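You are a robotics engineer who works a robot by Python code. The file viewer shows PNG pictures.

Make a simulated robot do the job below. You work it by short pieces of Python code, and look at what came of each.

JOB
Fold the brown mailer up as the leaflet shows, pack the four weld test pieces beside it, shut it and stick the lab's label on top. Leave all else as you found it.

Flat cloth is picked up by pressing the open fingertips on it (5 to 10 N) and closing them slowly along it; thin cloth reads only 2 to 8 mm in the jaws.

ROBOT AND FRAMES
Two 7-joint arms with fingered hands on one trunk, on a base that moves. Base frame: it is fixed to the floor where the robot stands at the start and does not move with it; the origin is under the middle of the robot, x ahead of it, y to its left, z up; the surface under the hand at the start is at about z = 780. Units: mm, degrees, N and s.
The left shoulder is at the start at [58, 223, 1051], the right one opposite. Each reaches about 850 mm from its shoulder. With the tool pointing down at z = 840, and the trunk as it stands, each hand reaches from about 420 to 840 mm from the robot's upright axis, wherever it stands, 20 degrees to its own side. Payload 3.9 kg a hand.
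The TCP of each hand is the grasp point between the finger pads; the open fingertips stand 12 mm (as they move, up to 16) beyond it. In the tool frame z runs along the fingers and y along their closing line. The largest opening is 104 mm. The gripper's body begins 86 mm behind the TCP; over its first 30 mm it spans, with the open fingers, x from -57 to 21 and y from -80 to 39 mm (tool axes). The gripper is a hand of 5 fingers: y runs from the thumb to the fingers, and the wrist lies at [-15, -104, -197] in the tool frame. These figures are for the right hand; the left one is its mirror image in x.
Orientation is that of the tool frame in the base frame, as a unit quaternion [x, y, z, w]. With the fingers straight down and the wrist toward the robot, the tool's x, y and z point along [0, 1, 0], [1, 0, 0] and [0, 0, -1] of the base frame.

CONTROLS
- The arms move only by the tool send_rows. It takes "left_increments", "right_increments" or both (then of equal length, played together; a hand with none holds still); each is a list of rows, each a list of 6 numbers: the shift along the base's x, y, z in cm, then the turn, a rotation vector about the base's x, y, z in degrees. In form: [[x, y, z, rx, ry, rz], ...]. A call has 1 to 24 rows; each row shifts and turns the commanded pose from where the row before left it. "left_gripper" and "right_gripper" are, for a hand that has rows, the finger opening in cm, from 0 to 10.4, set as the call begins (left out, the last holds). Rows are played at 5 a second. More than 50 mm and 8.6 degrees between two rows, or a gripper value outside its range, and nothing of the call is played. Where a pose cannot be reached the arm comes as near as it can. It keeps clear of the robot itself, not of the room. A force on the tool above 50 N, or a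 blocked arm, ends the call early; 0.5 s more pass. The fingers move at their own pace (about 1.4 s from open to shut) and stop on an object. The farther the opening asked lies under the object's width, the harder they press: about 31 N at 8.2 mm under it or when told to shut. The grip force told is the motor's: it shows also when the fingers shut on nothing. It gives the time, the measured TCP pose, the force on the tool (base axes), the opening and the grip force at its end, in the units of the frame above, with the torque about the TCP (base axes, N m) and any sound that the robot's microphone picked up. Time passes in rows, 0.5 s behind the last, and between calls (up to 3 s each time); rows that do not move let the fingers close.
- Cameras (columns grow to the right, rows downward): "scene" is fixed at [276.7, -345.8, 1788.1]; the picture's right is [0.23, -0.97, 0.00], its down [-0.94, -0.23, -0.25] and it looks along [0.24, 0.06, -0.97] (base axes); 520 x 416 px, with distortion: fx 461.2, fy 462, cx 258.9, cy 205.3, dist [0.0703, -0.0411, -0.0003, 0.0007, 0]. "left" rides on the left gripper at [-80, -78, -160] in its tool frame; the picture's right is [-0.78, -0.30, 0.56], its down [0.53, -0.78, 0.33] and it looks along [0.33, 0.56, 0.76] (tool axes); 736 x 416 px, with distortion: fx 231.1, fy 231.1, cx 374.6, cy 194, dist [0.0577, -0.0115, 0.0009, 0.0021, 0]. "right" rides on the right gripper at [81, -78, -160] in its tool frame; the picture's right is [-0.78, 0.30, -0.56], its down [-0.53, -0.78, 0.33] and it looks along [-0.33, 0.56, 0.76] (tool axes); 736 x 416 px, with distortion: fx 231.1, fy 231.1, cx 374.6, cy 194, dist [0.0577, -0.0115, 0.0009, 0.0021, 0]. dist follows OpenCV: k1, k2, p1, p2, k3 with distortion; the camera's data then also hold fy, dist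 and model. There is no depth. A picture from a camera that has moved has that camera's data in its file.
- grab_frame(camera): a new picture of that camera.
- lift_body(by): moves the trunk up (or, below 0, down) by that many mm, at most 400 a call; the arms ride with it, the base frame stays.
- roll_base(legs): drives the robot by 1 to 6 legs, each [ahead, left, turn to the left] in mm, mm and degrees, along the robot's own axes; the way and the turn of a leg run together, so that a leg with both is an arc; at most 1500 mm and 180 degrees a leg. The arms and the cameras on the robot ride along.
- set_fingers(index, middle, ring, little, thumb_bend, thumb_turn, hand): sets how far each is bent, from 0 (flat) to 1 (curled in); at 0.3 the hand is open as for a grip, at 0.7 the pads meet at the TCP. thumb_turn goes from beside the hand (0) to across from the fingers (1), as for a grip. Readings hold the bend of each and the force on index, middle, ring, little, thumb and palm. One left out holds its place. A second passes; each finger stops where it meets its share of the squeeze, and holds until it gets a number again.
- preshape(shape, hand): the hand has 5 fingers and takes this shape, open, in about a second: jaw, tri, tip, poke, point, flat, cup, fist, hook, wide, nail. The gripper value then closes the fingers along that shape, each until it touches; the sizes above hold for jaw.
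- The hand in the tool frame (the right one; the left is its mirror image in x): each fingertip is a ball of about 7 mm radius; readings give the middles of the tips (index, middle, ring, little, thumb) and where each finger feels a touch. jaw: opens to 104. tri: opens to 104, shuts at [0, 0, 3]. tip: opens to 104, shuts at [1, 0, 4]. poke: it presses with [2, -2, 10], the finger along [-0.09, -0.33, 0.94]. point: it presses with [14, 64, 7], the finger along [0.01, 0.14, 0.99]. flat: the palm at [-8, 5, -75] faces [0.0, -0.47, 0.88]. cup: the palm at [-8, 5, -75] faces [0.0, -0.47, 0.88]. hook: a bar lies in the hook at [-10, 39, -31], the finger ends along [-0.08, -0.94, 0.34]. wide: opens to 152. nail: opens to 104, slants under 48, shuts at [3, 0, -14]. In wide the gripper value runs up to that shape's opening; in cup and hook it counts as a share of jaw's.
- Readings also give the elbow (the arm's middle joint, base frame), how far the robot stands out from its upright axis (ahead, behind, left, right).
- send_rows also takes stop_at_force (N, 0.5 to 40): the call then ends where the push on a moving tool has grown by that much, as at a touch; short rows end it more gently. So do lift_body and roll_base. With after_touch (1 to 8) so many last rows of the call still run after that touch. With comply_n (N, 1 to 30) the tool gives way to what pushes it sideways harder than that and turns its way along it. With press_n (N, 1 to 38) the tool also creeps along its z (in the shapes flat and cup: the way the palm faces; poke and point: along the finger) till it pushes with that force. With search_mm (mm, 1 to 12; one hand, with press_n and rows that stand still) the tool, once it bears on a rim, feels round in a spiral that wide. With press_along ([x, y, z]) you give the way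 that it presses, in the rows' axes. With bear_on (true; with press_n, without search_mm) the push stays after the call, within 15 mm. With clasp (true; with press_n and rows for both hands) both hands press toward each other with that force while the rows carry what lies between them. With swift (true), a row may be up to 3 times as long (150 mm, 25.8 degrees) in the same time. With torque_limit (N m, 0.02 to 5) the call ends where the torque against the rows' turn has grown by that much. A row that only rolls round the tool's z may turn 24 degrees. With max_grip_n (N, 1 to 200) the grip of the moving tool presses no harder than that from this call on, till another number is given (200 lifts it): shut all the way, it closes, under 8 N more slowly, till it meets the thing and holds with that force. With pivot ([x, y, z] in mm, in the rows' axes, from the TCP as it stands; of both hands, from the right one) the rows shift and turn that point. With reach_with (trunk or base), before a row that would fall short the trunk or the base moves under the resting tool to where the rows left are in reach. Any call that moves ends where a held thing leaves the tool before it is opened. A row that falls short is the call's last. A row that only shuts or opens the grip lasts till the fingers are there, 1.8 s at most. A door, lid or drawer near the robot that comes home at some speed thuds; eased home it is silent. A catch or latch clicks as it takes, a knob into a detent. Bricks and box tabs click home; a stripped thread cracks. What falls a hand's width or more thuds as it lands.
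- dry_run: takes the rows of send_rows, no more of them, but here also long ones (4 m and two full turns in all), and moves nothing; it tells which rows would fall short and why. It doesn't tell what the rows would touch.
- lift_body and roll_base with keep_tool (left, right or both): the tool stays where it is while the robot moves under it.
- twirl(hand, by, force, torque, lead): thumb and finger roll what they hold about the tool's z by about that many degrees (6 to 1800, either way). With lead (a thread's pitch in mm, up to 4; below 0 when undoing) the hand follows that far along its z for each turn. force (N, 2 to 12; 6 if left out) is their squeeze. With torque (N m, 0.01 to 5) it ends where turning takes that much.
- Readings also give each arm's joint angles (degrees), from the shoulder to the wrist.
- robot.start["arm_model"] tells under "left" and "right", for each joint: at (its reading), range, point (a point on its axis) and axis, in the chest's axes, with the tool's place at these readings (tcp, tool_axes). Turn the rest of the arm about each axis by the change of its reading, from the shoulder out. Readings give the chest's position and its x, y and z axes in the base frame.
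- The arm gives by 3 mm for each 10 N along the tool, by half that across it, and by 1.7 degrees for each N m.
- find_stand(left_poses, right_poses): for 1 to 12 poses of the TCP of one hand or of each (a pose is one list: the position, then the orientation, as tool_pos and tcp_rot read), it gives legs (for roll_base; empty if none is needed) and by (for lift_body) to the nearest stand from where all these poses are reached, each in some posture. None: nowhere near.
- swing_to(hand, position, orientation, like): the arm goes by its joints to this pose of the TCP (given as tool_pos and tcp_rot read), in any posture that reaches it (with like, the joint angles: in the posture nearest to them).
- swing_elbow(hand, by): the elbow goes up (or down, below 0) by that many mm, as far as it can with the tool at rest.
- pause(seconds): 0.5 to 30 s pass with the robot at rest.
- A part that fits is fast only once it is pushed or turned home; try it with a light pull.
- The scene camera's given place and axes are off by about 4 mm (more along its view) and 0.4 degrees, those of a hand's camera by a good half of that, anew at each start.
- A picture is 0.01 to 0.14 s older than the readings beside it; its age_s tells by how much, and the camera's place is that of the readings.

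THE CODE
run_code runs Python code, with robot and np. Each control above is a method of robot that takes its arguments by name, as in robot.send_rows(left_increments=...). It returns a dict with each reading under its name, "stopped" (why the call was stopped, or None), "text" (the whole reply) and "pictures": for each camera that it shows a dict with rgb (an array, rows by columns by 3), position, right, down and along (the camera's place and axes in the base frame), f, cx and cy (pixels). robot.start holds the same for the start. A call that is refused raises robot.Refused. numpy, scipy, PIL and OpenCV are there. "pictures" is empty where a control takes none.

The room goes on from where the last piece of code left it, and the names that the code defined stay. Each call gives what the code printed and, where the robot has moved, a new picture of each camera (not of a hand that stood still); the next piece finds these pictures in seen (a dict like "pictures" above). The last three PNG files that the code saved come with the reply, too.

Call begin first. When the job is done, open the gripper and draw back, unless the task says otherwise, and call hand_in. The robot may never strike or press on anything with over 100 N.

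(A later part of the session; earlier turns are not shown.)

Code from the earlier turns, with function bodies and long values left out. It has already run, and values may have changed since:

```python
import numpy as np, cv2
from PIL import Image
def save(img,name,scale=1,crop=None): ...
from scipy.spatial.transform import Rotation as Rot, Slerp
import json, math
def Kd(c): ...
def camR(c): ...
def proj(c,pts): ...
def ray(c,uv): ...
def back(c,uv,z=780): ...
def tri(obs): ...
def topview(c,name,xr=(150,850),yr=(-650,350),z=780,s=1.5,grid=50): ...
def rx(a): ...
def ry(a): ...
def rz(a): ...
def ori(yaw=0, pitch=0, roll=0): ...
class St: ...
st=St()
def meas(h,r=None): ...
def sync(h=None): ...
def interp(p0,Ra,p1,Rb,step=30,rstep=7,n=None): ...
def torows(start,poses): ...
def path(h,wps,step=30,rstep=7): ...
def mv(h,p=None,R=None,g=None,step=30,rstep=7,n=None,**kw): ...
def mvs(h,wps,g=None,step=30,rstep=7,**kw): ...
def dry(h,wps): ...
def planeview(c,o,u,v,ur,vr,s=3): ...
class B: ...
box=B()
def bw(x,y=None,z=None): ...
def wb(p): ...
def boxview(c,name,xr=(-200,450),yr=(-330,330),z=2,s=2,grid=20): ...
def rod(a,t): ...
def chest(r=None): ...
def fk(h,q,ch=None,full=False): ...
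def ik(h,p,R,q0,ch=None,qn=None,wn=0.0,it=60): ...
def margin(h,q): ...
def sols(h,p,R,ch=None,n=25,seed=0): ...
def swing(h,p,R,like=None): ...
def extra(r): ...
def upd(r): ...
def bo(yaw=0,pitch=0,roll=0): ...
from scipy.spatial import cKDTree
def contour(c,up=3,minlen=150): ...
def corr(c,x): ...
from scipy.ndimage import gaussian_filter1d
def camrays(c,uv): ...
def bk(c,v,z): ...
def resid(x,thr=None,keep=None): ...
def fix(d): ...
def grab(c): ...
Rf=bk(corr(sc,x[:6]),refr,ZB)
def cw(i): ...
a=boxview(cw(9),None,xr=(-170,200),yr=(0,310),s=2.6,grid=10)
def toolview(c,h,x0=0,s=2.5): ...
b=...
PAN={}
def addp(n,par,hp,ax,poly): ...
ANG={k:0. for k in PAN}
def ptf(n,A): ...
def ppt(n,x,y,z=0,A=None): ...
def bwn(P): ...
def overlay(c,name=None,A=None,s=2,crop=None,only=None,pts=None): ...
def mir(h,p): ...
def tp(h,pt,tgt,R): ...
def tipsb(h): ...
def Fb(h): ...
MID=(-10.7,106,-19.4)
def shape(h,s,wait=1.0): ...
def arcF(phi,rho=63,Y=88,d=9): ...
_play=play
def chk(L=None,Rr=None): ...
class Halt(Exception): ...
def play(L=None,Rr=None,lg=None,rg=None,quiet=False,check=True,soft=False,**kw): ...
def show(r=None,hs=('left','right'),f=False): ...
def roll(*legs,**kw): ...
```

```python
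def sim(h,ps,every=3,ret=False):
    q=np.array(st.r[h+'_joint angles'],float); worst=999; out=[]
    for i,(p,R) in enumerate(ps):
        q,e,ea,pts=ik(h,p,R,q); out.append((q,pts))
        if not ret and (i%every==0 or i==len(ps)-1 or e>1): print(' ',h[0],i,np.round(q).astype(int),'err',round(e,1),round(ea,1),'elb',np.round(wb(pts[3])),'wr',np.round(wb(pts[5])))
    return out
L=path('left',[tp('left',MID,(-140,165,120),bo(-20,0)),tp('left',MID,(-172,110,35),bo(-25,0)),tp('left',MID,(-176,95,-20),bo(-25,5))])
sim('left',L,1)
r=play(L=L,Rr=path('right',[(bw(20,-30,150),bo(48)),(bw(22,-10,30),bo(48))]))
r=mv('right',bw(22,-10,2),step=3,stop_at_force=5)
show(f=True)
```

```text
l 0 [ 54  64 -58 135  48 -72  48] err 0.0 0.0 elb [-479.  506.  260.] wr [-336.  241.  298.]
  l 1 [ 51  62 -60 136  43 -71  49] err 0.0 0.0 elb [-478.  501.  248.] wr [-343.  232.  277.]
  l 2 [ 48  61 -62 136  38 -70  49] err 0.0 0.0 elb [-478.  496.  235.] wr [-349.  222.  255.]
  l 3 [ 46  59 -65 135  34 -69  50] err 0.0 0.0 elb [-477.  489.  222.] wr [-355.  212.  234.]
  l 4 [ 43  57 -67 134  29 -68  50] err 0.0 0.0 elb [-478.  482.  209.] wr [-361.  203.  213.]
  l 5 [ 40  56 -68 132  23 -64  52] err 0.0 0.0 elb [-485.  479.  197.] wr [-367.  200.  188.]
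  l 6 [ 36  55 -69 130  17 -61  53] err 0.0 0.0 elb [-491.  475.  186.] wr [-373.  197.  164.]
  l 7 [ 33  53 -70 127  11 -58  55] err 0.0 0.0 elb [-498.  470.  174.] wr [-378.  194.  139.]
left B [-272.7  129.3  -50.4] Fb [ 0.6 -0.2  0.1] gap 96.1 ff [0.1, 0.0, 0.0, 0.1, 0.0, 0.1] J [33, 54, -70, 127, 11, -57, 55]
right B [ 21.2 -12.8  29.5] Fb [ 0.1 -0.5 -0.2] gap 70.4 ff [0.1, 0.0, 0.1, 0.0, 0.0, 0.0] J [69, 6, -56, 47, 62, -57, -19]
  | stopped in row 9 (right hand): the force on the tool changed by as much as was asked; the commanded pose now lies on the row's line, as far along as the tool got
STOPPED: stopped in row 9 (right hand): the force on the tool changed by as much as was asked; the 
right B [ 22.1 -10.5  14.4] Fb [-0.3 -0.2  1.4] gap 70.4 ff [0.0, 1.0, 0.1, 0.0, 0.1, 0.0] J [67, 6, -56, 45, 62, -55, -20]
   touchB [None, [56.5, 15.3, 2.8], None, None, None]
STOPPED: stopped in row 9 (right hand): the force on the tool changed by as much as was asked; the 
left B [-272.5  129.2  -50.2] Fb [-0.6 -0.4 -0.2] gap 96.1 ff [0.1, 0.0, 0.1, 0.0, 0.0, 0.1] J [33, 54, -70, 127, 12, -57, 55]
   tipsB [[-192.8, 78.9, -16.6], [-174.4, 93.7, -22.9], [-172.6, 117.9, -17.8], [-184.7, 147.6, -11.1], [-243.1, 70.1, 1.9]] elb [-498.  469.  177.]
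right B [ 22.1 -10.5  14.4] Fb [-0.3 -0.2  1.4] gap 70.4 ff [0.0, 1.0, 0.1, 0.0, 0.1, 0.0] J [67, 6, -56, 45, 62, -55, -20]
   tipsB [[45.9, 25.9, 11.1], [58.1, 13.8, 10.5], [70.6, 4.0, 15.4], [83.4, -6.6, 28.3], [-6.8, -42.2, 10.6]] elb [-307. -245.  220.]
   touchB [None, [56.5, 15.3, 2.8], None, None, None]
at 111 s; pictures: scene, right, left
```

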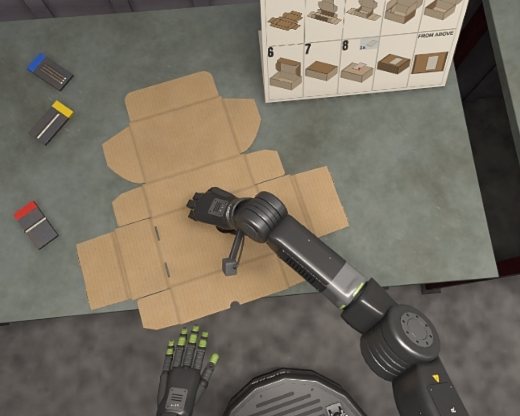

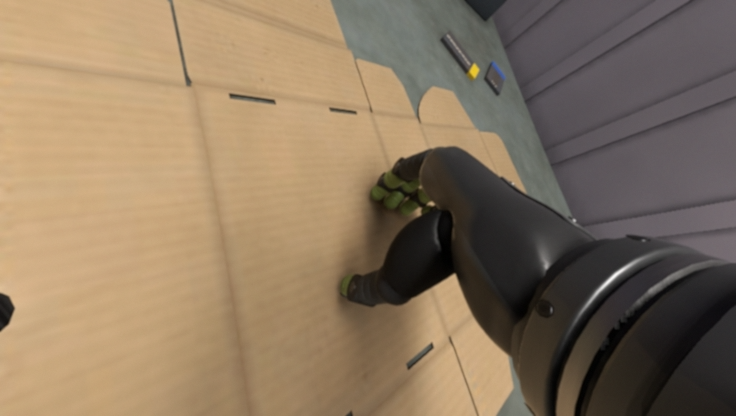

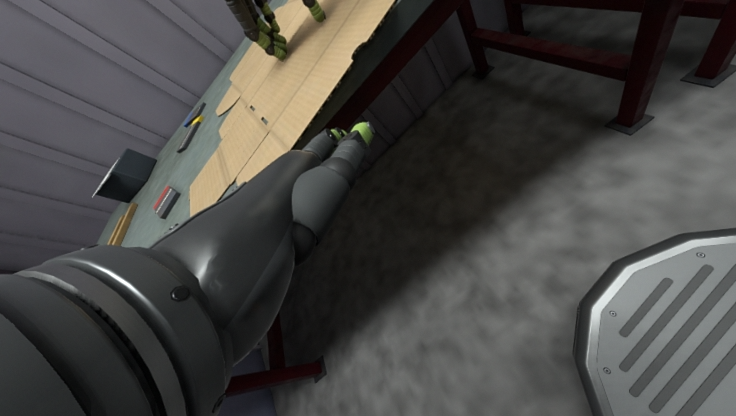

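```python
def rel(h,d,**kw): return mv(h,st.cmd[h][0]+rz(box.th)@np.array(d,float),**kw)
rel('right',(0,0,-3),n=3)
RL=bo(-22,5)
mvs('left',[tp('left',MID,(-152,88,-20),RL),tp('left',MID,(-148,88,-8),RL)],step=6)
play(L=[tp('left',MID,arcF(p,66),RL) for p in np.arange(4,61,4)]); show(f=True)
a=overlay(grab('right'),None,{'F':60},s=1)
b=overlay(grab('left'),None,{'F':60},s=1)
Image.fromarray(np.hstack([a,b])).save('o.png')
play(L=[tp('left',MID,arcF(p,66),RL) for p in np.arange(54,10,-6)]+[tp('left',MID,(-170,88,5),RL)]*2)
```

```text
right B [ 22.6 -10.7  15.6] Fb [-1.  -1.8  4.8] gap 70.7 ff [0.2, 2.9, 0.0, 0.1, 1.4, 0.0] J [68, 5, -56, 44, 62, -55, -21]
   touchB [None, [56.7, 13.9, 3.8], None, None, [-13.3, -44.4, 4.3]]
  off cmd right [0.5 0.1 4.2] 0.1
left B [-246.6  118.6  -36.7] Fb [-1.9  1.1 -1.4] gap 96.1 ff [0.1, 0.0, 2.7, 0.0, 0.0, 0.0] J [37, 49, -68, 124, 15, -62, 54]
   touchB [None, None, [-156.7, 118.0, 11.8], None, None]
  | stopped in row 6 (right hand): the held thing left the tool; the commanded pose is now the measured one
STOPPED: stopped in row 6 (right hand): the held thing left the tool; the commanded pose is now the
left B [-244.2  118.   -22. ] Fb [ 0.1  0.1 -1.5] gap 96.1 ff [0.0, 0.0, 0.9, 0.1, 0.0, 0.0] J [38, 49, -67, 126, 18, -65, 53]
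   touchB [None, None, [-142.5, 113.9, 16.3], None, None]
Traceback (most recent call last):
  File "code25", line 6, in <module>
    play(L=[tp('left',MID,arcF(p,66),RL) for p in np.arange(4,61,4)]); show(f=True)
    ~~~~^^^^^^^^^^^^^^^^^^^^^^^^^^^^^^^^^^^^^^^^^^^^^^^^^^^^^^^^^^^^^
  File "code21", line 15, in play
    if r['bad'] and not soft and not (r['stopped'] and 'as much as was asked' in r['stopped']): raise Halt('move ended early')
                                                                                                ^^^^^^^^^^^^^^^^^^^^^^^^^^^^^^
Halt: move ended early
at 116 s; pictures: scene, left
```

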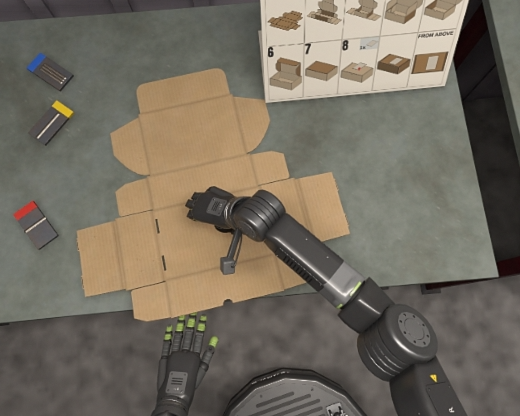

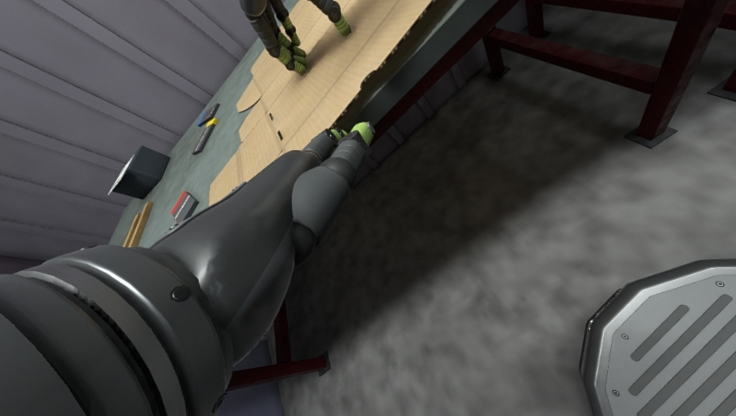

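```python
REFB=wb(np.c_[Rf,np.full(len(Rf),782.)])[:,:2]
def locate(sel=None,c=None,apply=True,thrs=(30,15,8,4,2.5)):
    c=c or grab('scene')
    a=cv2.GaussianBlur(c['rgb'].astype(np.float32),(0,0),0.6); m=a[...,0]-a[...,2]
    mu=cv2.resize(m,None,fx=3,fy=3,interpolation=cv2.INTER_CUBIC)
    lv=np.median(m[(m>45)&(a[...,0]>120)])*0.5
    cs,_=cv2.findContours((mu>lv).astype(np.uint8),cv2.RETR_LIST,cv2.CHAIN_APPROX_NONE)
    p=(np.concatenate([k[:,0,:] for k in cs if len(k)>150])+0.5)/3-0.5
    W=back(c,p[::2],782)[:,:2]; kd=cKDTree(W)
    Rr=REFB[::6]; T=np.roll(Rr,-1,0)-np.roll(Rr,1,0); N=np.c_[T[:,1],-T[:,0]]; N/=np.linalg.norm(N,axis=1,keepdims=True)+1e-9
    if sel is not None: k=sel(Rr[:,0],Rr[:,1]); Rr=Rr[k]; N=N[k]
    x=np.r_[box.c[:2],box.th]
    for thr in thrs:
        for it in range(6):
            R2=rz(x[2])[:2,:2]; Q=Rr@R2.T+x[:2]; n=N@R2.T; d,j=kd.query(Q); k=d<thr
            e=((W[j]-Q)*n).sum(1); rr=Q-x[:2]; J=np.c_[n,np.radians(-rr[:,1]*n[:,0]+rr[:,0]*n[:,1])]
            x=x+np.linalg.lstsq(J[k],e[k],rcond=None)[0]
    print('locate',np.round(x,2),'inl',round(k.mean(),2),'rms',round(np.std(e[k]),2),'shift',np.round(wb([x[0],x[1],780])[:2],1),round(x[2]-box.th,2))
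    if apply: box.c=np.array([x[0],x[1],0]); box.th=x[2]
    return c
c=locate(lambda x,y:x>-80)
overlay(c,'o.png',{'F':12},s=3,crop=(60,50,380,380)); show(f=True)
```

```text
locate [ 431.64 -196.49   26.7 ] inl 0.99 rms 0.55 shift [ 6.2 -0.9] -4.65
STOPPED: stopped in row 6 (right hand): the held thing left the tool; the commanded pose is now the
left B [-259.2   98.2  -22. ] Fb [ 0.   0.1 -1.5] gap 96.1 ff [0.0, 0.0, 0.9, 0.1, 0.0, 0.0] J [38, 49, -67, 126, 18, -65, 53]
   tipsB [[-173.2, 58.8, 10.8], [-157.0, 75.9, 4.4], [-156.9, 100.4, 7.9], [-173.7, 128.7, 16.9], [-221.8, 43.5, 29.7]] elb [-515.  413.  172.]
   touchB [None, None, [-157.5, 102.3, 16.3], None, None]
right B [17.6 -6.7 15.4] Fb [ 0.1 -0.   1.9] gap 73.0 ff [0.0, 2.0, 0.0, 0.1, 0.4, 0.0] J [68, 5, -56, 44, 62, -56, -21]
   tipsB [[38.2, 31.5, 11.6], [52.0, 19.6, 11.1], [64.7, 11.7, 15.8], [78.4, 3.6, 27.6], [-11.7, -46.1, 14.0]] elb [-290. -264.  224.]
   touchB [None, [47.9, 21.3, 3.5], None, None, [-18.4, -47.5, 6.2]]
at 116 s; pictures: o.png
```

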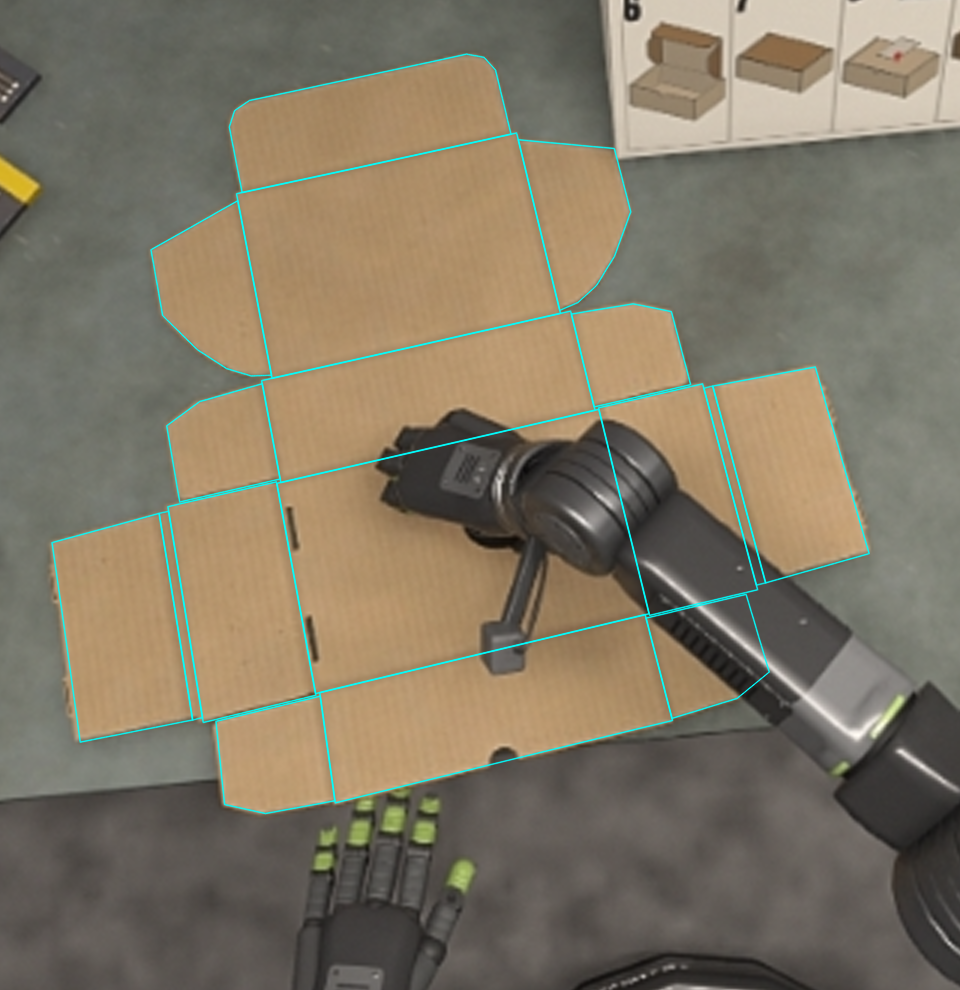

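```python
mvs('left',[tp('left',MID,(-170,80,-15),bo(-20,5)),tp('left',MID,(-215,90,-20),bo(-20,5))],step=10)
r=mv('right',n=6,press_n=12,soft=True); show(hs=('right',),f=True)
p,R=st.cmd['right']
r=mv('right',p+rz(box.th)@[-28,8,0],rz(4)@R,n=10,press_n=12,bear_on=True,soft=True); show(hs=('right',),f=True)
c=locate(lambda x,y:x>-80)
overlay(c,'o.png',{'F':0},s=3,crop=(60,50,380,380))
```

```text
left B [-316.5  115.2  -46.8] Fb [ 0.4 -0.4 -0.6] gap 96.1 ff [0.0, 0.0, 0.1, 0.0, 0.0, 0.0] J [28, 57, -68, 132, 7, -58, 57]
right B [18.6 -6.2 13.9] Fb [-0.7 -1.9 12.5] gap 70.5 ff [0.1, 7.0, 0.0, 0.1, 5.0, 0.0] J [68, 4, -56, 43, 62, -55, -22]
   touchB [None, [51.0, 21.5, 2.4], None, None, [-14.2, -43.0, 3.2]]
right B [18.6 -6.2 13.9] Fb [-0.7 -1.9 12.5] gap 70.5 ff [0.1, 7.0, 0.0, 0.1, 5.0, 0.0] J [68, 4, -56, 43, 62, -55, -22]
   tipsB [[39.3, 32.0, 10.6], [51.7, 20.2, 10.8], [65.7, 12.2, 14.9], [79.3, 4.0, 26.7], [-7.3, -41.2, 10.8]] elb [-287. -263.  221.]
   touchB [None, [51.0, 21.5, 2.4], None, None, [-14.2, -43.0, 3.2]]
right B [-7.4  2.7 14.1] Fb [ 4.9 -0.1 10.3] gap 69.1 ff [0.1, 5.1, 0.0, 0.1, 5.7, 0.1] J [65, 7, -56, 52, 62, -57, -20]
   touchB [None, [21.8, 33.1, 2.5], None, None, [-37.0, -34.8, 2.8]]
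right B [-7.4  2.7 14.1] Fb [ 4.9 -0.1 10.3] gap 69.1 ff [0.1, 5.1, 0.0, 0.1, 5.7, 0.1] J [65, 7, -56, 52, 62, -57, -20]
   tipsB [[10.6, 42.2, 10.7], [24.4, 31.5, 11.2], [38.3, 24.3, 15.3], [52.4, 17.1, 27.2], [-31.4, -32.2, 10.5]] elb [-297. -278.  207.]
   touchB [None, [21.8, 33.1, 2.5], None, None, [-37.0, -34.8, 2.8]]
locate [ 430.33 -195.43   26.56] inl 0.99 rms 0.32 shift [-0.7  1.5] -0.14
at 123 s; pictures: scene, right, left, o.png
```

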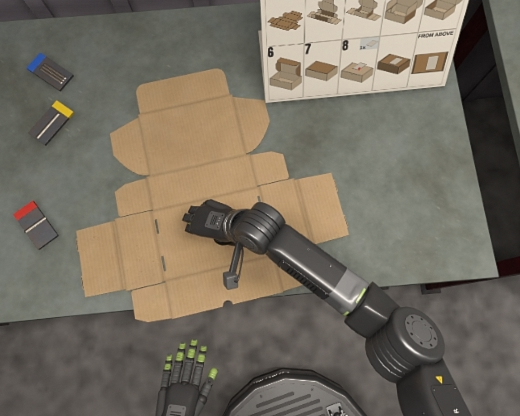

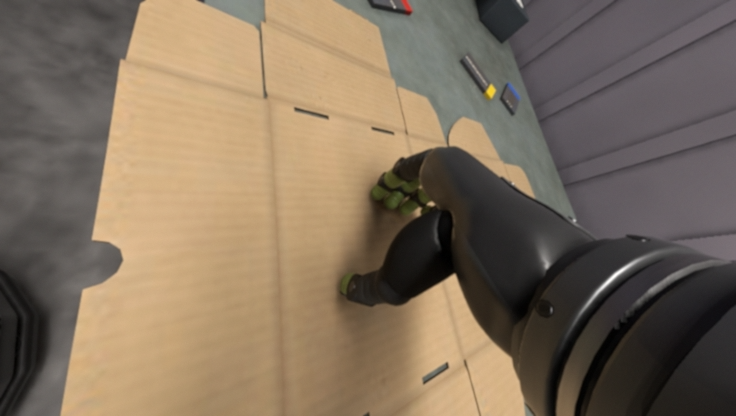

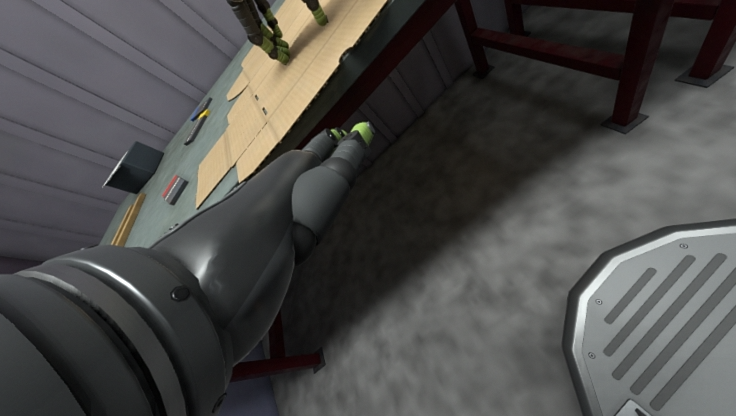

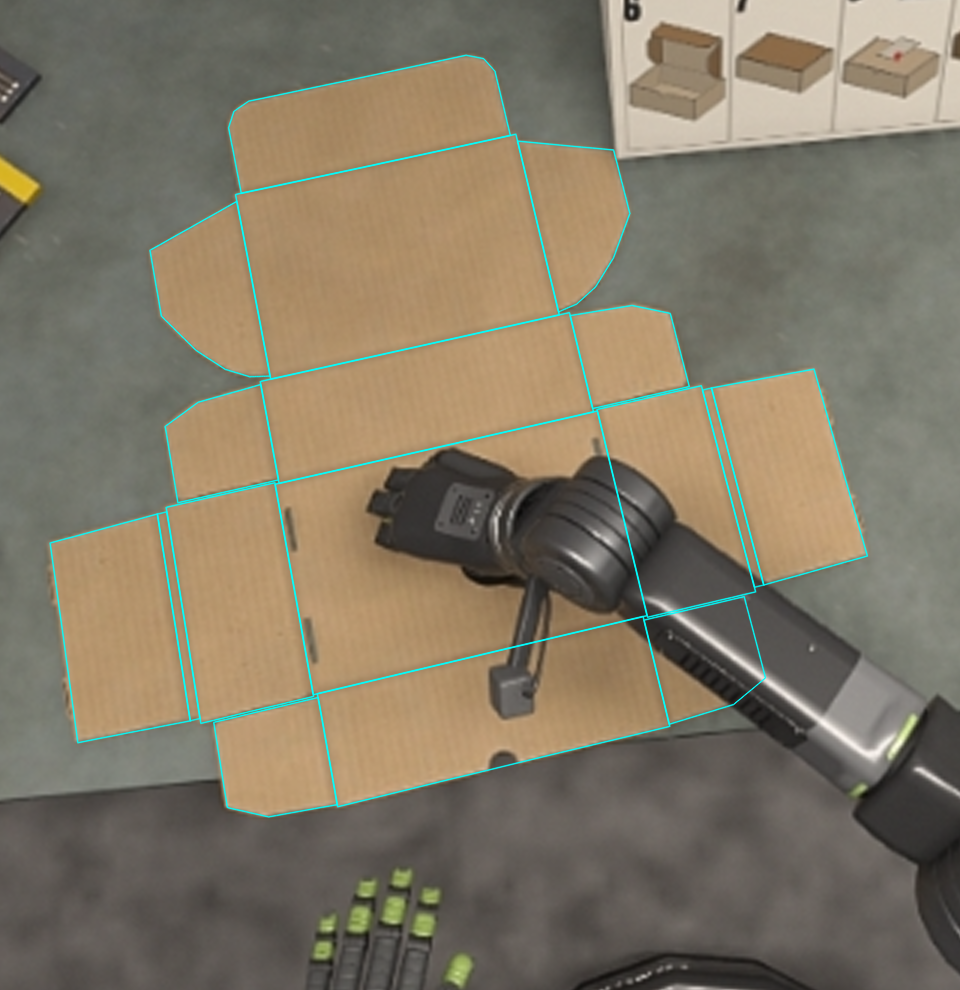

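```python
rel('right',(0,0,40),quiet=True)
shape('right','wide'); mv('right',bw(5,0,30),bo(55),g=145,n=8); show(hs=('right',),f=True); print(st.r['right_fingertips'])
r=mv('right',bw(5,0,-15),step=3,stop_at_force=4)
r=mv('right',n=6,press_n=12,soft=True); show(hs=('right',),f=True)
p,R=st.cmd['right']
r=mv('right',p+rz(box.th)@[-22,6,0],rz(4)@R,n=10,press_n=12,bear_on=True,soft=True); show(hs=('right',),f=True)
c=locate(lambda x,y:x>-80)
```

```text
off cmd right [-3.4 -2.6 -8.7] 0.7
right B [ 0.7 -0.9 22.1] Fb [ 0.8 -0.8  0.4] gap 145.1 ff [0.0, 0.0, 0.0, 0.0, 0.0, 0.0] J [67, 6, -55, 49, 62, -58, -20]
  off cmd right [-3.4 -2.7 -7.9] 0.8
right B [ 0.7 -0.9 22.1] Fb [ 0.8 -0.8  0.4] gap 145.1 ff [0.0, 0.0, 0.0, 0.0, 0.0, 0.0] J [67, 6, -55, 49, 62, -58, -20]
   tipsB [[41.0, 67.3, 32.8], [55.3, 58.7, 31.7], [69.1, 49.2, 35.3], [80.6, 34.5, 55.8], [-44.0, -66.8, 34.9]] elb [-292. -276.  215.]
[[5.7, 79.0, -11.0], [-11.0, 80.0, -10.1], [-27.7, 80.0, -13.9], [-45.2, 74.3, -34.6], [-0.4, -79.7, -12.4]]
  | stopped in row 10 (right hand): the force on the tool changed by as much as was asked; the commanded pose now lies on the row's line, as far along as the tool got
STOPPED: stopped in row 10 (right hand): the force on the tool changed by as much as was asked; the
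right B [ 3.8 -1.4 -0.8] Fb [ 0.5 -0.7  0.6] gap 145.0 ff [0.0, 0.9, 0.0, 0.0, 0.0, 0.0] J [65, 5, -55, 46, 62, -55, -23]
   touchB [None, [61.5, 60.3, 2.4], None, None, None]
right B [ 3.2 -1.3 -2.7] Fb [-2.2 -2.1 13.3] gap 145.0 ff [0.0, 9.6, 0.0, 0.0, 2.7, 0.0] J [65, 5, -54, 46, 62, -54, -23]
   touchB [None, [59.7, 61.2, 2.1], None, None, [-43.2, -67.9, 1.9]]
right B [ 3.2 -1.3 -2.7] Fb [-2.2 -2.1 13.3] gap 145.0 ff [0.0, 9.6, 0.0, 0.0, 2.7, 0.0] J [65, 5, -54, 46, 62, -54, -23]
   tipsB [[43.6, 66.5, 9.9], [57.8, 57.8, 8.9], [71.5, 48.2, 12.6], [82.5, 33.2, 33.1], [-42.8, -67.4, 8.1]] elb [-294. -270.  204.]
   touchB [None, [59.7, 61.2, 2.1], None, None, [-43.2, -67.9, 1.9]]
right B [-15.9   5.   -1.4] Fb [ 4.  -1.4 11.7] gap 146.6 ff [0.1, 8.4, 0.1, 0.0, 3.6, 0.1] J [63, 7, -55, 52, 61, -56, -23]
   touchB [None, [36.8, 71.0, 3.5], None, None, [-58.6, -62.0, 3.3]]
right B [-15.9   5.   -1.4] Fb [ 4.  -1.4 11.7] gap 146.6 ff [0.1, 8.4, 0.1, 0.0, 3.6, 0.1] J [63, 7, -55, 52, 61, -56, -23]
   tipsB [[20.3, 75.2, 10.9], [35.1, 67.4, 9.9], [49.3, 58.6, 13.7], [61.2, 44.3, 34.3], [-58.4, -62.2, 9.5]] elb [-299. -275.  195.]
   touchB [None, [36.8, 71.0, 3.5], None, None, [-58.6, -62.0, 3.3]]
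locate [ 428.2  -195.59   26.45] inl 1.0 rms 0.32 shift [-2.   0.8] -0.11
at 134 s; pictures: scene, right
```

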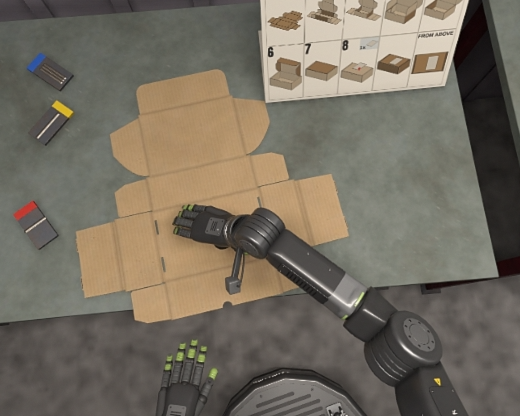

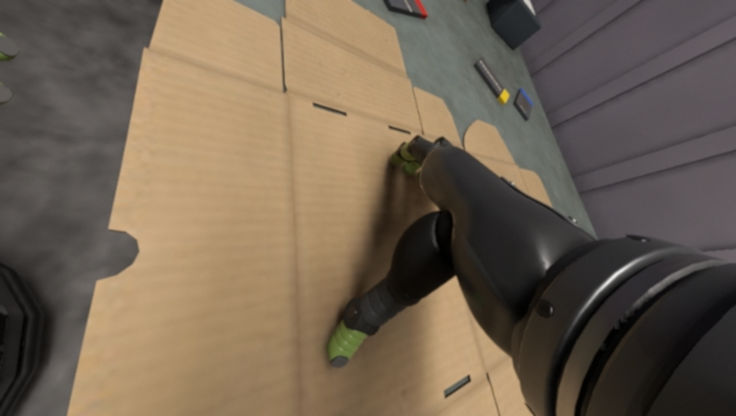

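```python
EDGE=back(grab('scene'),[(0,322.3),(130,314.5),(330,295.5),(497,277)],780); print(np.round(wb(EDGE),1))
def settle(h,p=None,R=None,tol=1.0):
    # correct the drift between my idea of the commanded pose and the real one (free air only)
    p0,R0_=st.cmd[h]; p=p0 if p is None else np.array(p,float); R=R0_ if R is None else R
    upd(robot.pause(seconds=0.5)); sync(h)
    if np.linalg.norm(st.cmd[h][0]-p)>tol or np.degrees(Rot.from_matrix(st.cmd[h][1]@R.T).magnitude())>0.7:
        mv(h,p,R,quiet=True,check=False,step=15)
    else: st.cmd[h]=(p,R)
def hold(h,N=15):
    p,R=st.cmd[h]
    r=mv(h,p-[0,0,45],step=3,stop_at_force=3,check=False,quiet=True)
    if not r['stopped']: raise Halt('no touch')
    r=mv(h,n=6,press_n=N,bear_on=True,soft=True,check=False,press_along=[0,0,-1])
rel('right',(0,0,35),quiet=True); mv('right',bw(16,0,22),bo(68),quiet=True); settle('right'); hold('right',16); show(hs=('right',),f=True)
RL=bo(-12,20)
mvs('left',[tp('left',MID,(-185,92,-22),RL)]); settle('left'); show(hs=('left',),f=True)
```

```text
[[ -81.8  467.6    0. ]
 [-129.3  203.8    0. ]
 [-187.6 -217.1    0. ]
 [-227.8 -569.5    0. ]]
  off cmd right [-2.3 -1.4 -9. ] 1.4
  off cmd right [-1.4 -2.1 -8.8] 1.6
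  | stopped in row 9 (right hand): the force on the tool changed by as much as was asked; the commanded pose now lies on the row's line, as far along as the tool got
STOPPED: stopped in row 9 (right hand): the force on the tool changed by as much as was asked; the 
right B [15.8  2.  -0.6] Fb [ 0.5 -1.6  1.1] gap 144.9 ff [0.1, 0.7, 0.1, 0.0, 0.1, 0.1] J [70, -2, -50, 27, 71, -58, -50]
   touchB [None, [54.3, 76.9, 1.6], None, None, None]
right B [15.6  1.5 -2.7] Fb [-1.6 -3.6 16.6] gap 146.1 ff [0.0, 10.7, 0.1, 0.0, 5.9, 0.0] J [70, -3, -49, 25, 72, -57, -52]
   touchB [None, [54.6, 75.7, 3.5], None, None, [-15.4, -75.0, 2.9]]
right B [15.6  1.5 -2.7] Fb [-1.6 -3.6 16.6] gap 146.1 ff [0.0, 10.7, 0.1, 0.0, 5.9, 0.0] J [70, -3, -49, 25, 72, -57, -52]
   tipsB [[39.4, 76.8, 10.1], [55.1, 72.0, 10.5], [70.7, 65.3, 13.4], [84.4, 53.1, 34.1], [-15.0, -74.0, 8.7]] elb [-288. -225.  236.]
   touchB [None, [54.6, 75.7, 3.5], None, None, [-15.4, -75.0, 2.9]]
left B [-277.1  100.1  -74.6] Fb [-0.4  0.3 -0.8] gap 96.1 ff [0.0, 0.1, 0.0, 0.1, 0.1, 0.1] J [16, 49, -64, 122, -23, -51, 72]
left B [-278.7  100.9  -77.3] Fb [-0.  -0.3 -0.6] gap 96.1 ff [0.0, 0.0, 0.1, 0.1, 0.1, 0.0] J [16, 49, -64, 122, -23, -50, 72]
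   tipsB [[-201.5, 73.0, -20.2], [-185.7, 91.3, -23.5], [-189.8, 115.9, -20.7], [-210.7, 142.1, -21.0], [-251.7, 53.6, -13.3]] elb [-593.  401.  134.]
at 144 s; pictures: scene, right, left
```

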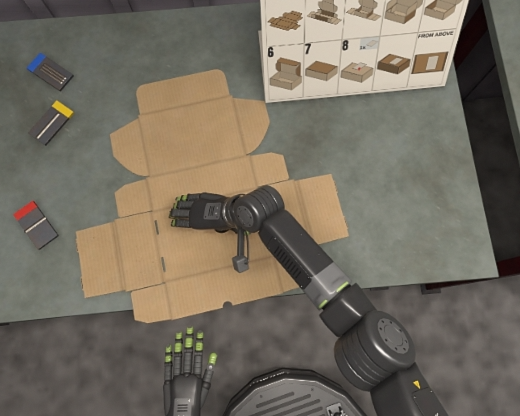

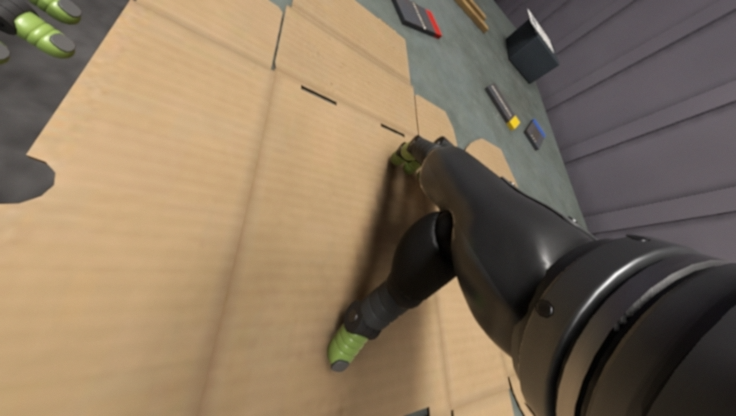

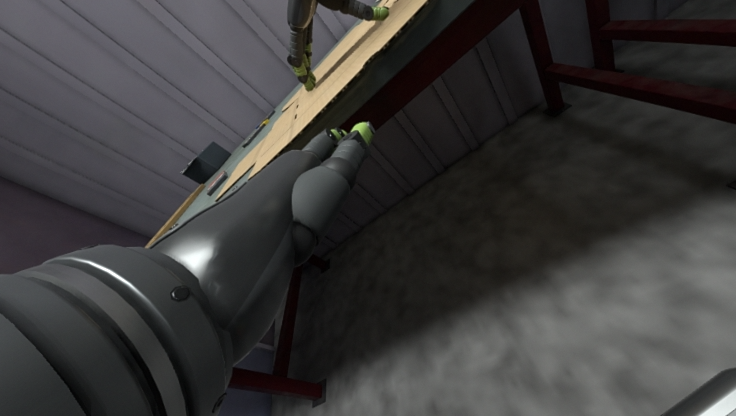

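```python
RL=bo(-5,20)
mvs('left',[tp('left',MID,(-170,105,-18),RL),tp('left',MID,(-154,105,-14),RL)],step=8,quiet=True); settle('left'); print(tipsb('left'))
mvs('left',[tp('left',MID,(-154,105,3),RL),tp('left',MID,(-149,104,9),RL)],step=4)
play(L=[tp('left',MID,arcF(p,66,100),RL) for p in np.arange(20,61,4)]); upd(robot.pause(seconds=1)); show(f=True)
a=overlay(grab('right'),None,{'F':60},s=1)
b=overlay(grab('left'),None,{'F':60},s=1)
Image.fromarray(np.hstack([a,b])).save('o.png')
play(L=[tp('left',MID,arcF(p,66,100),RL) for p in np.arange(54,19,-6)]+[tp('left',MID,(-160,100,10),RL),tp('left',MID,(-180,100,10),RL)])
```

```text
[[-166.5   84.2  -12.6]
 [-153.   104.3  -16. ]
 [-160.1  128.2  -13.1]
 [-184.1  151.2  -11.8]
 [-214.    58.9   -5.5]]
left B [-241.6  102.5  -46.6] Fb [-2.7  0.1 -2.3] gap 96.1 ff [0.0, 3.4, 0.0, 0.0, 0.0, 0.0] J [21, 45, -61, 123, -16, -61, 69]
   touchB [None, [-155.5, 105.9, 16.7], None, None, None]
left B [-212.4   97.2   -3.9] Fb [-3.2  1.2 -4.1] gap 96.1 ff [0.0, 5.0, 0.0, 0.0, 0.0, 0.1] J [27, 43, -59, 125, -6, -66, 63]
   touchB [None, [-110.3, 103.2, 49.2], None, None, None]
left B [-212.2   96.8   -3.6] Fb [-2.9  0.5 -2.6] gap 96.1 ff [0.0, 4.3, 0.0, 0.1, 0.0, 0.0] J [27, 43, -59, 125, -6, -66, 63]
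   tipsB [[-131.4, 78.3, 52.5], [-115.4, 97.8, 52.4], [-125.1, 122.4, 52.0], [-148.7, 146.6, 53.0], [-178.9, 52.9, 59.9]] elb [-536.  380.  130.]
   touchB [None, [-109.2, 101.7, 56.8], None, None, None]
right B [15.6  2.8 -3.2] Fb [-0.7 -1.7 17.3] gap 146.8 ff [1.6, 6.9, 0.1, 0.0, 7.7, 0.0] J [71, -3, -49, 24, 72, -57, -52]
   tipsB [[39.4, 75.6, 7.4], [57.5, 72.3, 9.2], [71.0, 66.5, 12.2], [84.8, 54.5, 33.0], [-14.8, -71.7, 7.5]] elb [-286. -225.  242.]
   touchB [[38.7, 75.8, 2.9], [53.6, 77.6, 1.5], None, None, [-14.8, -71.9, 2.3]]
left B [-272.7   98.6  -46.1] Fb [-0.1  0.2  0.6] gap 96.1 ff [0.0, 0.1, 0.1, 0.0, 0.0, 0.0] J [16, 46, -62, 127, -21, -63, 70]
at 154 s; pictures: scene, left, o.png
```

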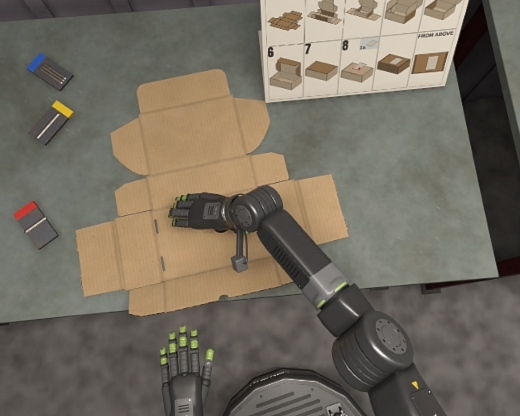

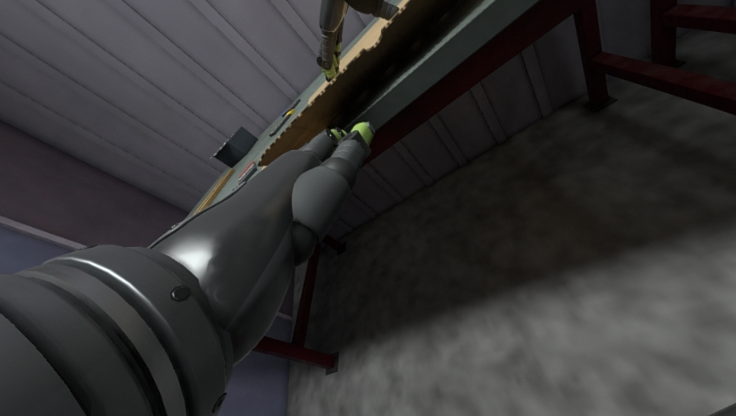

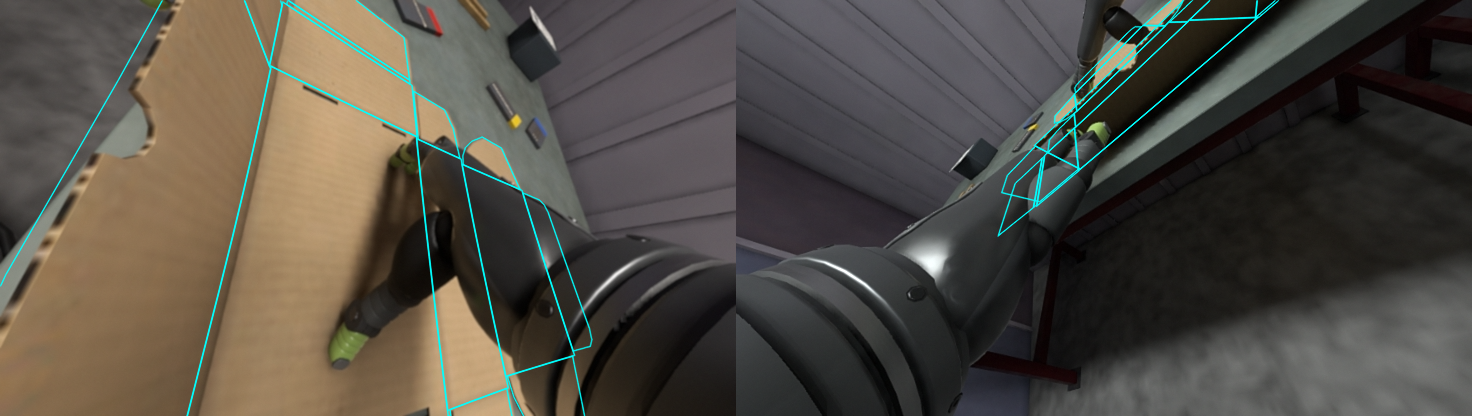

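```python
from scipy.ndimage import map_coordinates
def kids(n): return [n]+[k for m in PAN if PAN[m][0]==n for k in kids(m)]
def edgescore(cams,names,A):
    tot=0
    for c in cams:
        if 'g' not in c:
            a=cv2.GaussianBlur(c['rgb'].astype(np.float32),(0,0),1.0); c['g']=(np.gradient(a,axis=1),np.gradient(a,axis=0))
        for n in names:
            R,t=ptf(n,A); P=PAN[n][3]@R.T+t
            for i in range(len(P)):
                Q=np.linspace(P[i],P[(i+1)%len(P)],max(3,int(np.linalg.norm(P[i]-P[(i+1)%len(P)])/4))); uv=proj(c,bwn(Q)); T=np.gradient(uv,axis=0); N=np.c_[T[:,1],-T[:,0]]/(np.linalg.norm(T,axis=1,keepdims=True)+1e-9)
                k=(uv[:,0]>1)&(uv[:,1]>1)&(uv[:,0]<c['rgb'].shape[1]-2)&(uv[:,1]<c['rgb'].shape[0]-2)
                if not k.any(): continue
                ii=np.round(uv[k]).astype(int); g=c['g'][0][ii[:,1],ii[:,0]]*N[k,:1]+c['g'][1][ii[:,1],ii[:,0]]*N[k,1:]
                tot+=np.minimum(np.linalg.norm(g,axis=1),14).sum()
    return tot
def fitang(n,cams,rng=(-10,170),names=None,apply=True):
    a=np.arange(rng[0],rng[1]+0.1,1.0); s=np.array([edgescore(cams,names or [n],{**ANG,n:v}) for v in a]); s2=gaussian_filter1d(s,0.8)
    pk=[i for i in np.argsort(-s2) if s2[i]>=s2[max(i-1,0)] and s2[i]>=s2[min(i+1,len(a)-1)]][:3]
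    print('fit',n,[(a[i],int(s2[i])) for i in pk])
    if apply: ANG[n]=float(a[pk[0]])
    return a[pk[0]]
def cams(): return [grab(k) for k in ('scene','right','left')]
def ov3(cs,name='o.png',A=None,only=None,crop=None):
    if crop is None:
        u=proj(cs[0],bw(40,0,40))[0]; x0=int(np.clip(u[0]-150,0,220)); y0=int(np.clip(u[1]-150,0,139)); crop=(x0,y0,x0+300,y0+277)
    a=overlay(cs[0],None,A,s=3,crop=crop,only=only); b=np.vstack([overlay(cs[1],None,A,s=1,only=only),overlay(cs[2],None,A,s=1,only=only)])
    H=min(a.shape[0],b.shape[0]); Image.fromarray(np.hstack([a[:H],b[:H]])).save(name)
locate(lambda x,y:x>-80)
cs=cams(); fitang('F',cs,(10,70),['F','eFL']); ov3(cs)
```

```text
locate [ 429.11 -194.57   26.1 ] inl 0.99 rms 0.32 shift [1.3 0.5] -0.35
fit F [(np.float64(32.0), 3336), (np.float64(41.0), 2403), (np.float64(12.0), 2384)]
at 154 s; pictures: o.png
```

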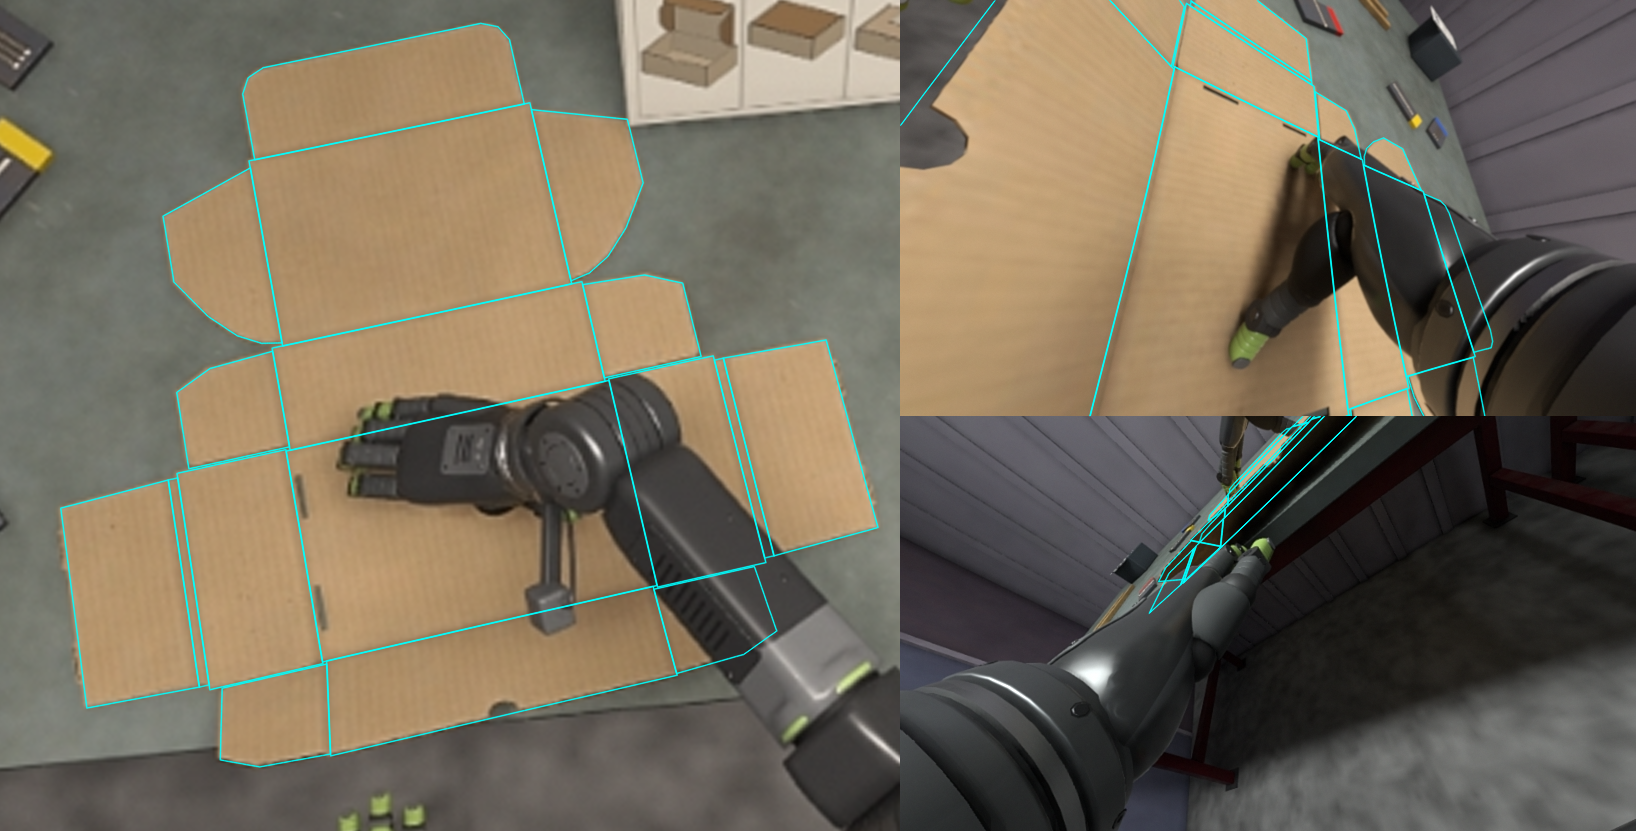

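```python
def ptf(n,A):
    if n is None: return np.eye(3),np.array([0,0,2.8])
    par,hp,ax,_=PAN[n]; R,t=ptf(par,A); Ri=rod(ax,math.radians(A.get(n,0)))
    return R@Ri,R@(hp-Ri@hp)+t
def fitang(n,cams,rng=(-10,170),names=None,apply=True):
    a=np.arange(rng[0],rng[1]+0.1,1.0); s=np.array([edgescore(cams,names or [n],{**ANG,n:v}) for v in a]); s2=gaussian_filter1d(s,0.8)
    pk=[i for i in np.argsort(-s2) if s2[i]>=s2[max(i-1,0)] and s2[i]>=s2[min(i+1,len(a)-1)]][:3]
    print('fit',n,[(int(a[i]),int(s2[i])) for i in pk])
    if apply: ANG[n]=float(a[pk[0]])
    return a[pk[0]]
def arcF(phi,rho=64,Y=80,d=10.5): return ppt('F',-79.3-rho,Y,-d,{'F':phi})
def RLf(p): return bo(-5,np.interp(p,[30,120],[20,0]))
play(L=path('left',[tp('left',MID,arcF(22,64,85),RLf(22))],step=12),quiet=True)
for lo,hi in ((28,90),(94,124)):
    play(L=[tp('left',MID,arcF(p),RLf(p)) for p in np.linspace(lo,hi,int((hi-lo)/4)+1)]); upd(robot.pause(seconds=1)); show(hs=('left',))
cs=cams(); fitang('F',cs,(100,140),['F','eFL']); ov3(cs,'o1.png')
play(L=[tp('left',MID,arcF(p),RLf(p)) for p in np.arange(118,60,-6)]); upd(robot.pause(seconds=2))
cs=cams(); fitang('F',cs,(60,120),['F','eFL']); ov3(cs)
```

```text
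left B [-193.1   77.6   35.4] Fb [-4.2  0.1 -1.3] gap 96.1 ff [0.0, 3.8, 0.0, 0.0, 0.0, 0.0] J [41, 36, -56, 121, 18, -81, 53]
   touchB [None, [-79.5, 82.5, 67.0], None, None, None]
left B [-192.9   77.2   34.8] Fb [-3.  -0.3 -1.4] gap 96.1 ff [0.0, 2.7, 0.0, 0.0, 0.0, 0.0] J [41, 36, -56, 121, 17, -81, 53]
   touchB [None, [-79.0, 82.5, 68.1], None, None, None]
left B [-157.5   78.8   42.9] Fb [-4.1  0.5 -0.3] gap 96.1 ff [0.1, 5.2, 0.0, 0.1, 0.0, 0.0] J [48, 31, -54, 111, 27, -84, 47]
   touchB [None, [-43.1, 82.3, 62.0], None, None, None]
left B [-157.1   78.8   42.7] Fb [-2.4  0.5  1.1] gap 96.1 ff [0.0, 4.8, 0.0, 0.0, 0.0, 0.1] J [48, 31, -54, 111, 27, -84, 47]
   touchB [None, [-41.7, 84.0, 62.1], None, None, None]
fit F [(125, 4293), (112, 3221), (101, 2931)]
left B [-215.1   77.1   13.4] Fb [ 0.9 -0.2  0.2] gap 96.1 ff [0.1, 0.0, 0.0, 0.1, 0.1, 0.0] J [34, 39, -59, 125, 5, -75, 58]
fit F [(84, 4980), (120, 3156), (114, 3059)]
at 168 s; pictures: scene, left, o1.png, o.png
```

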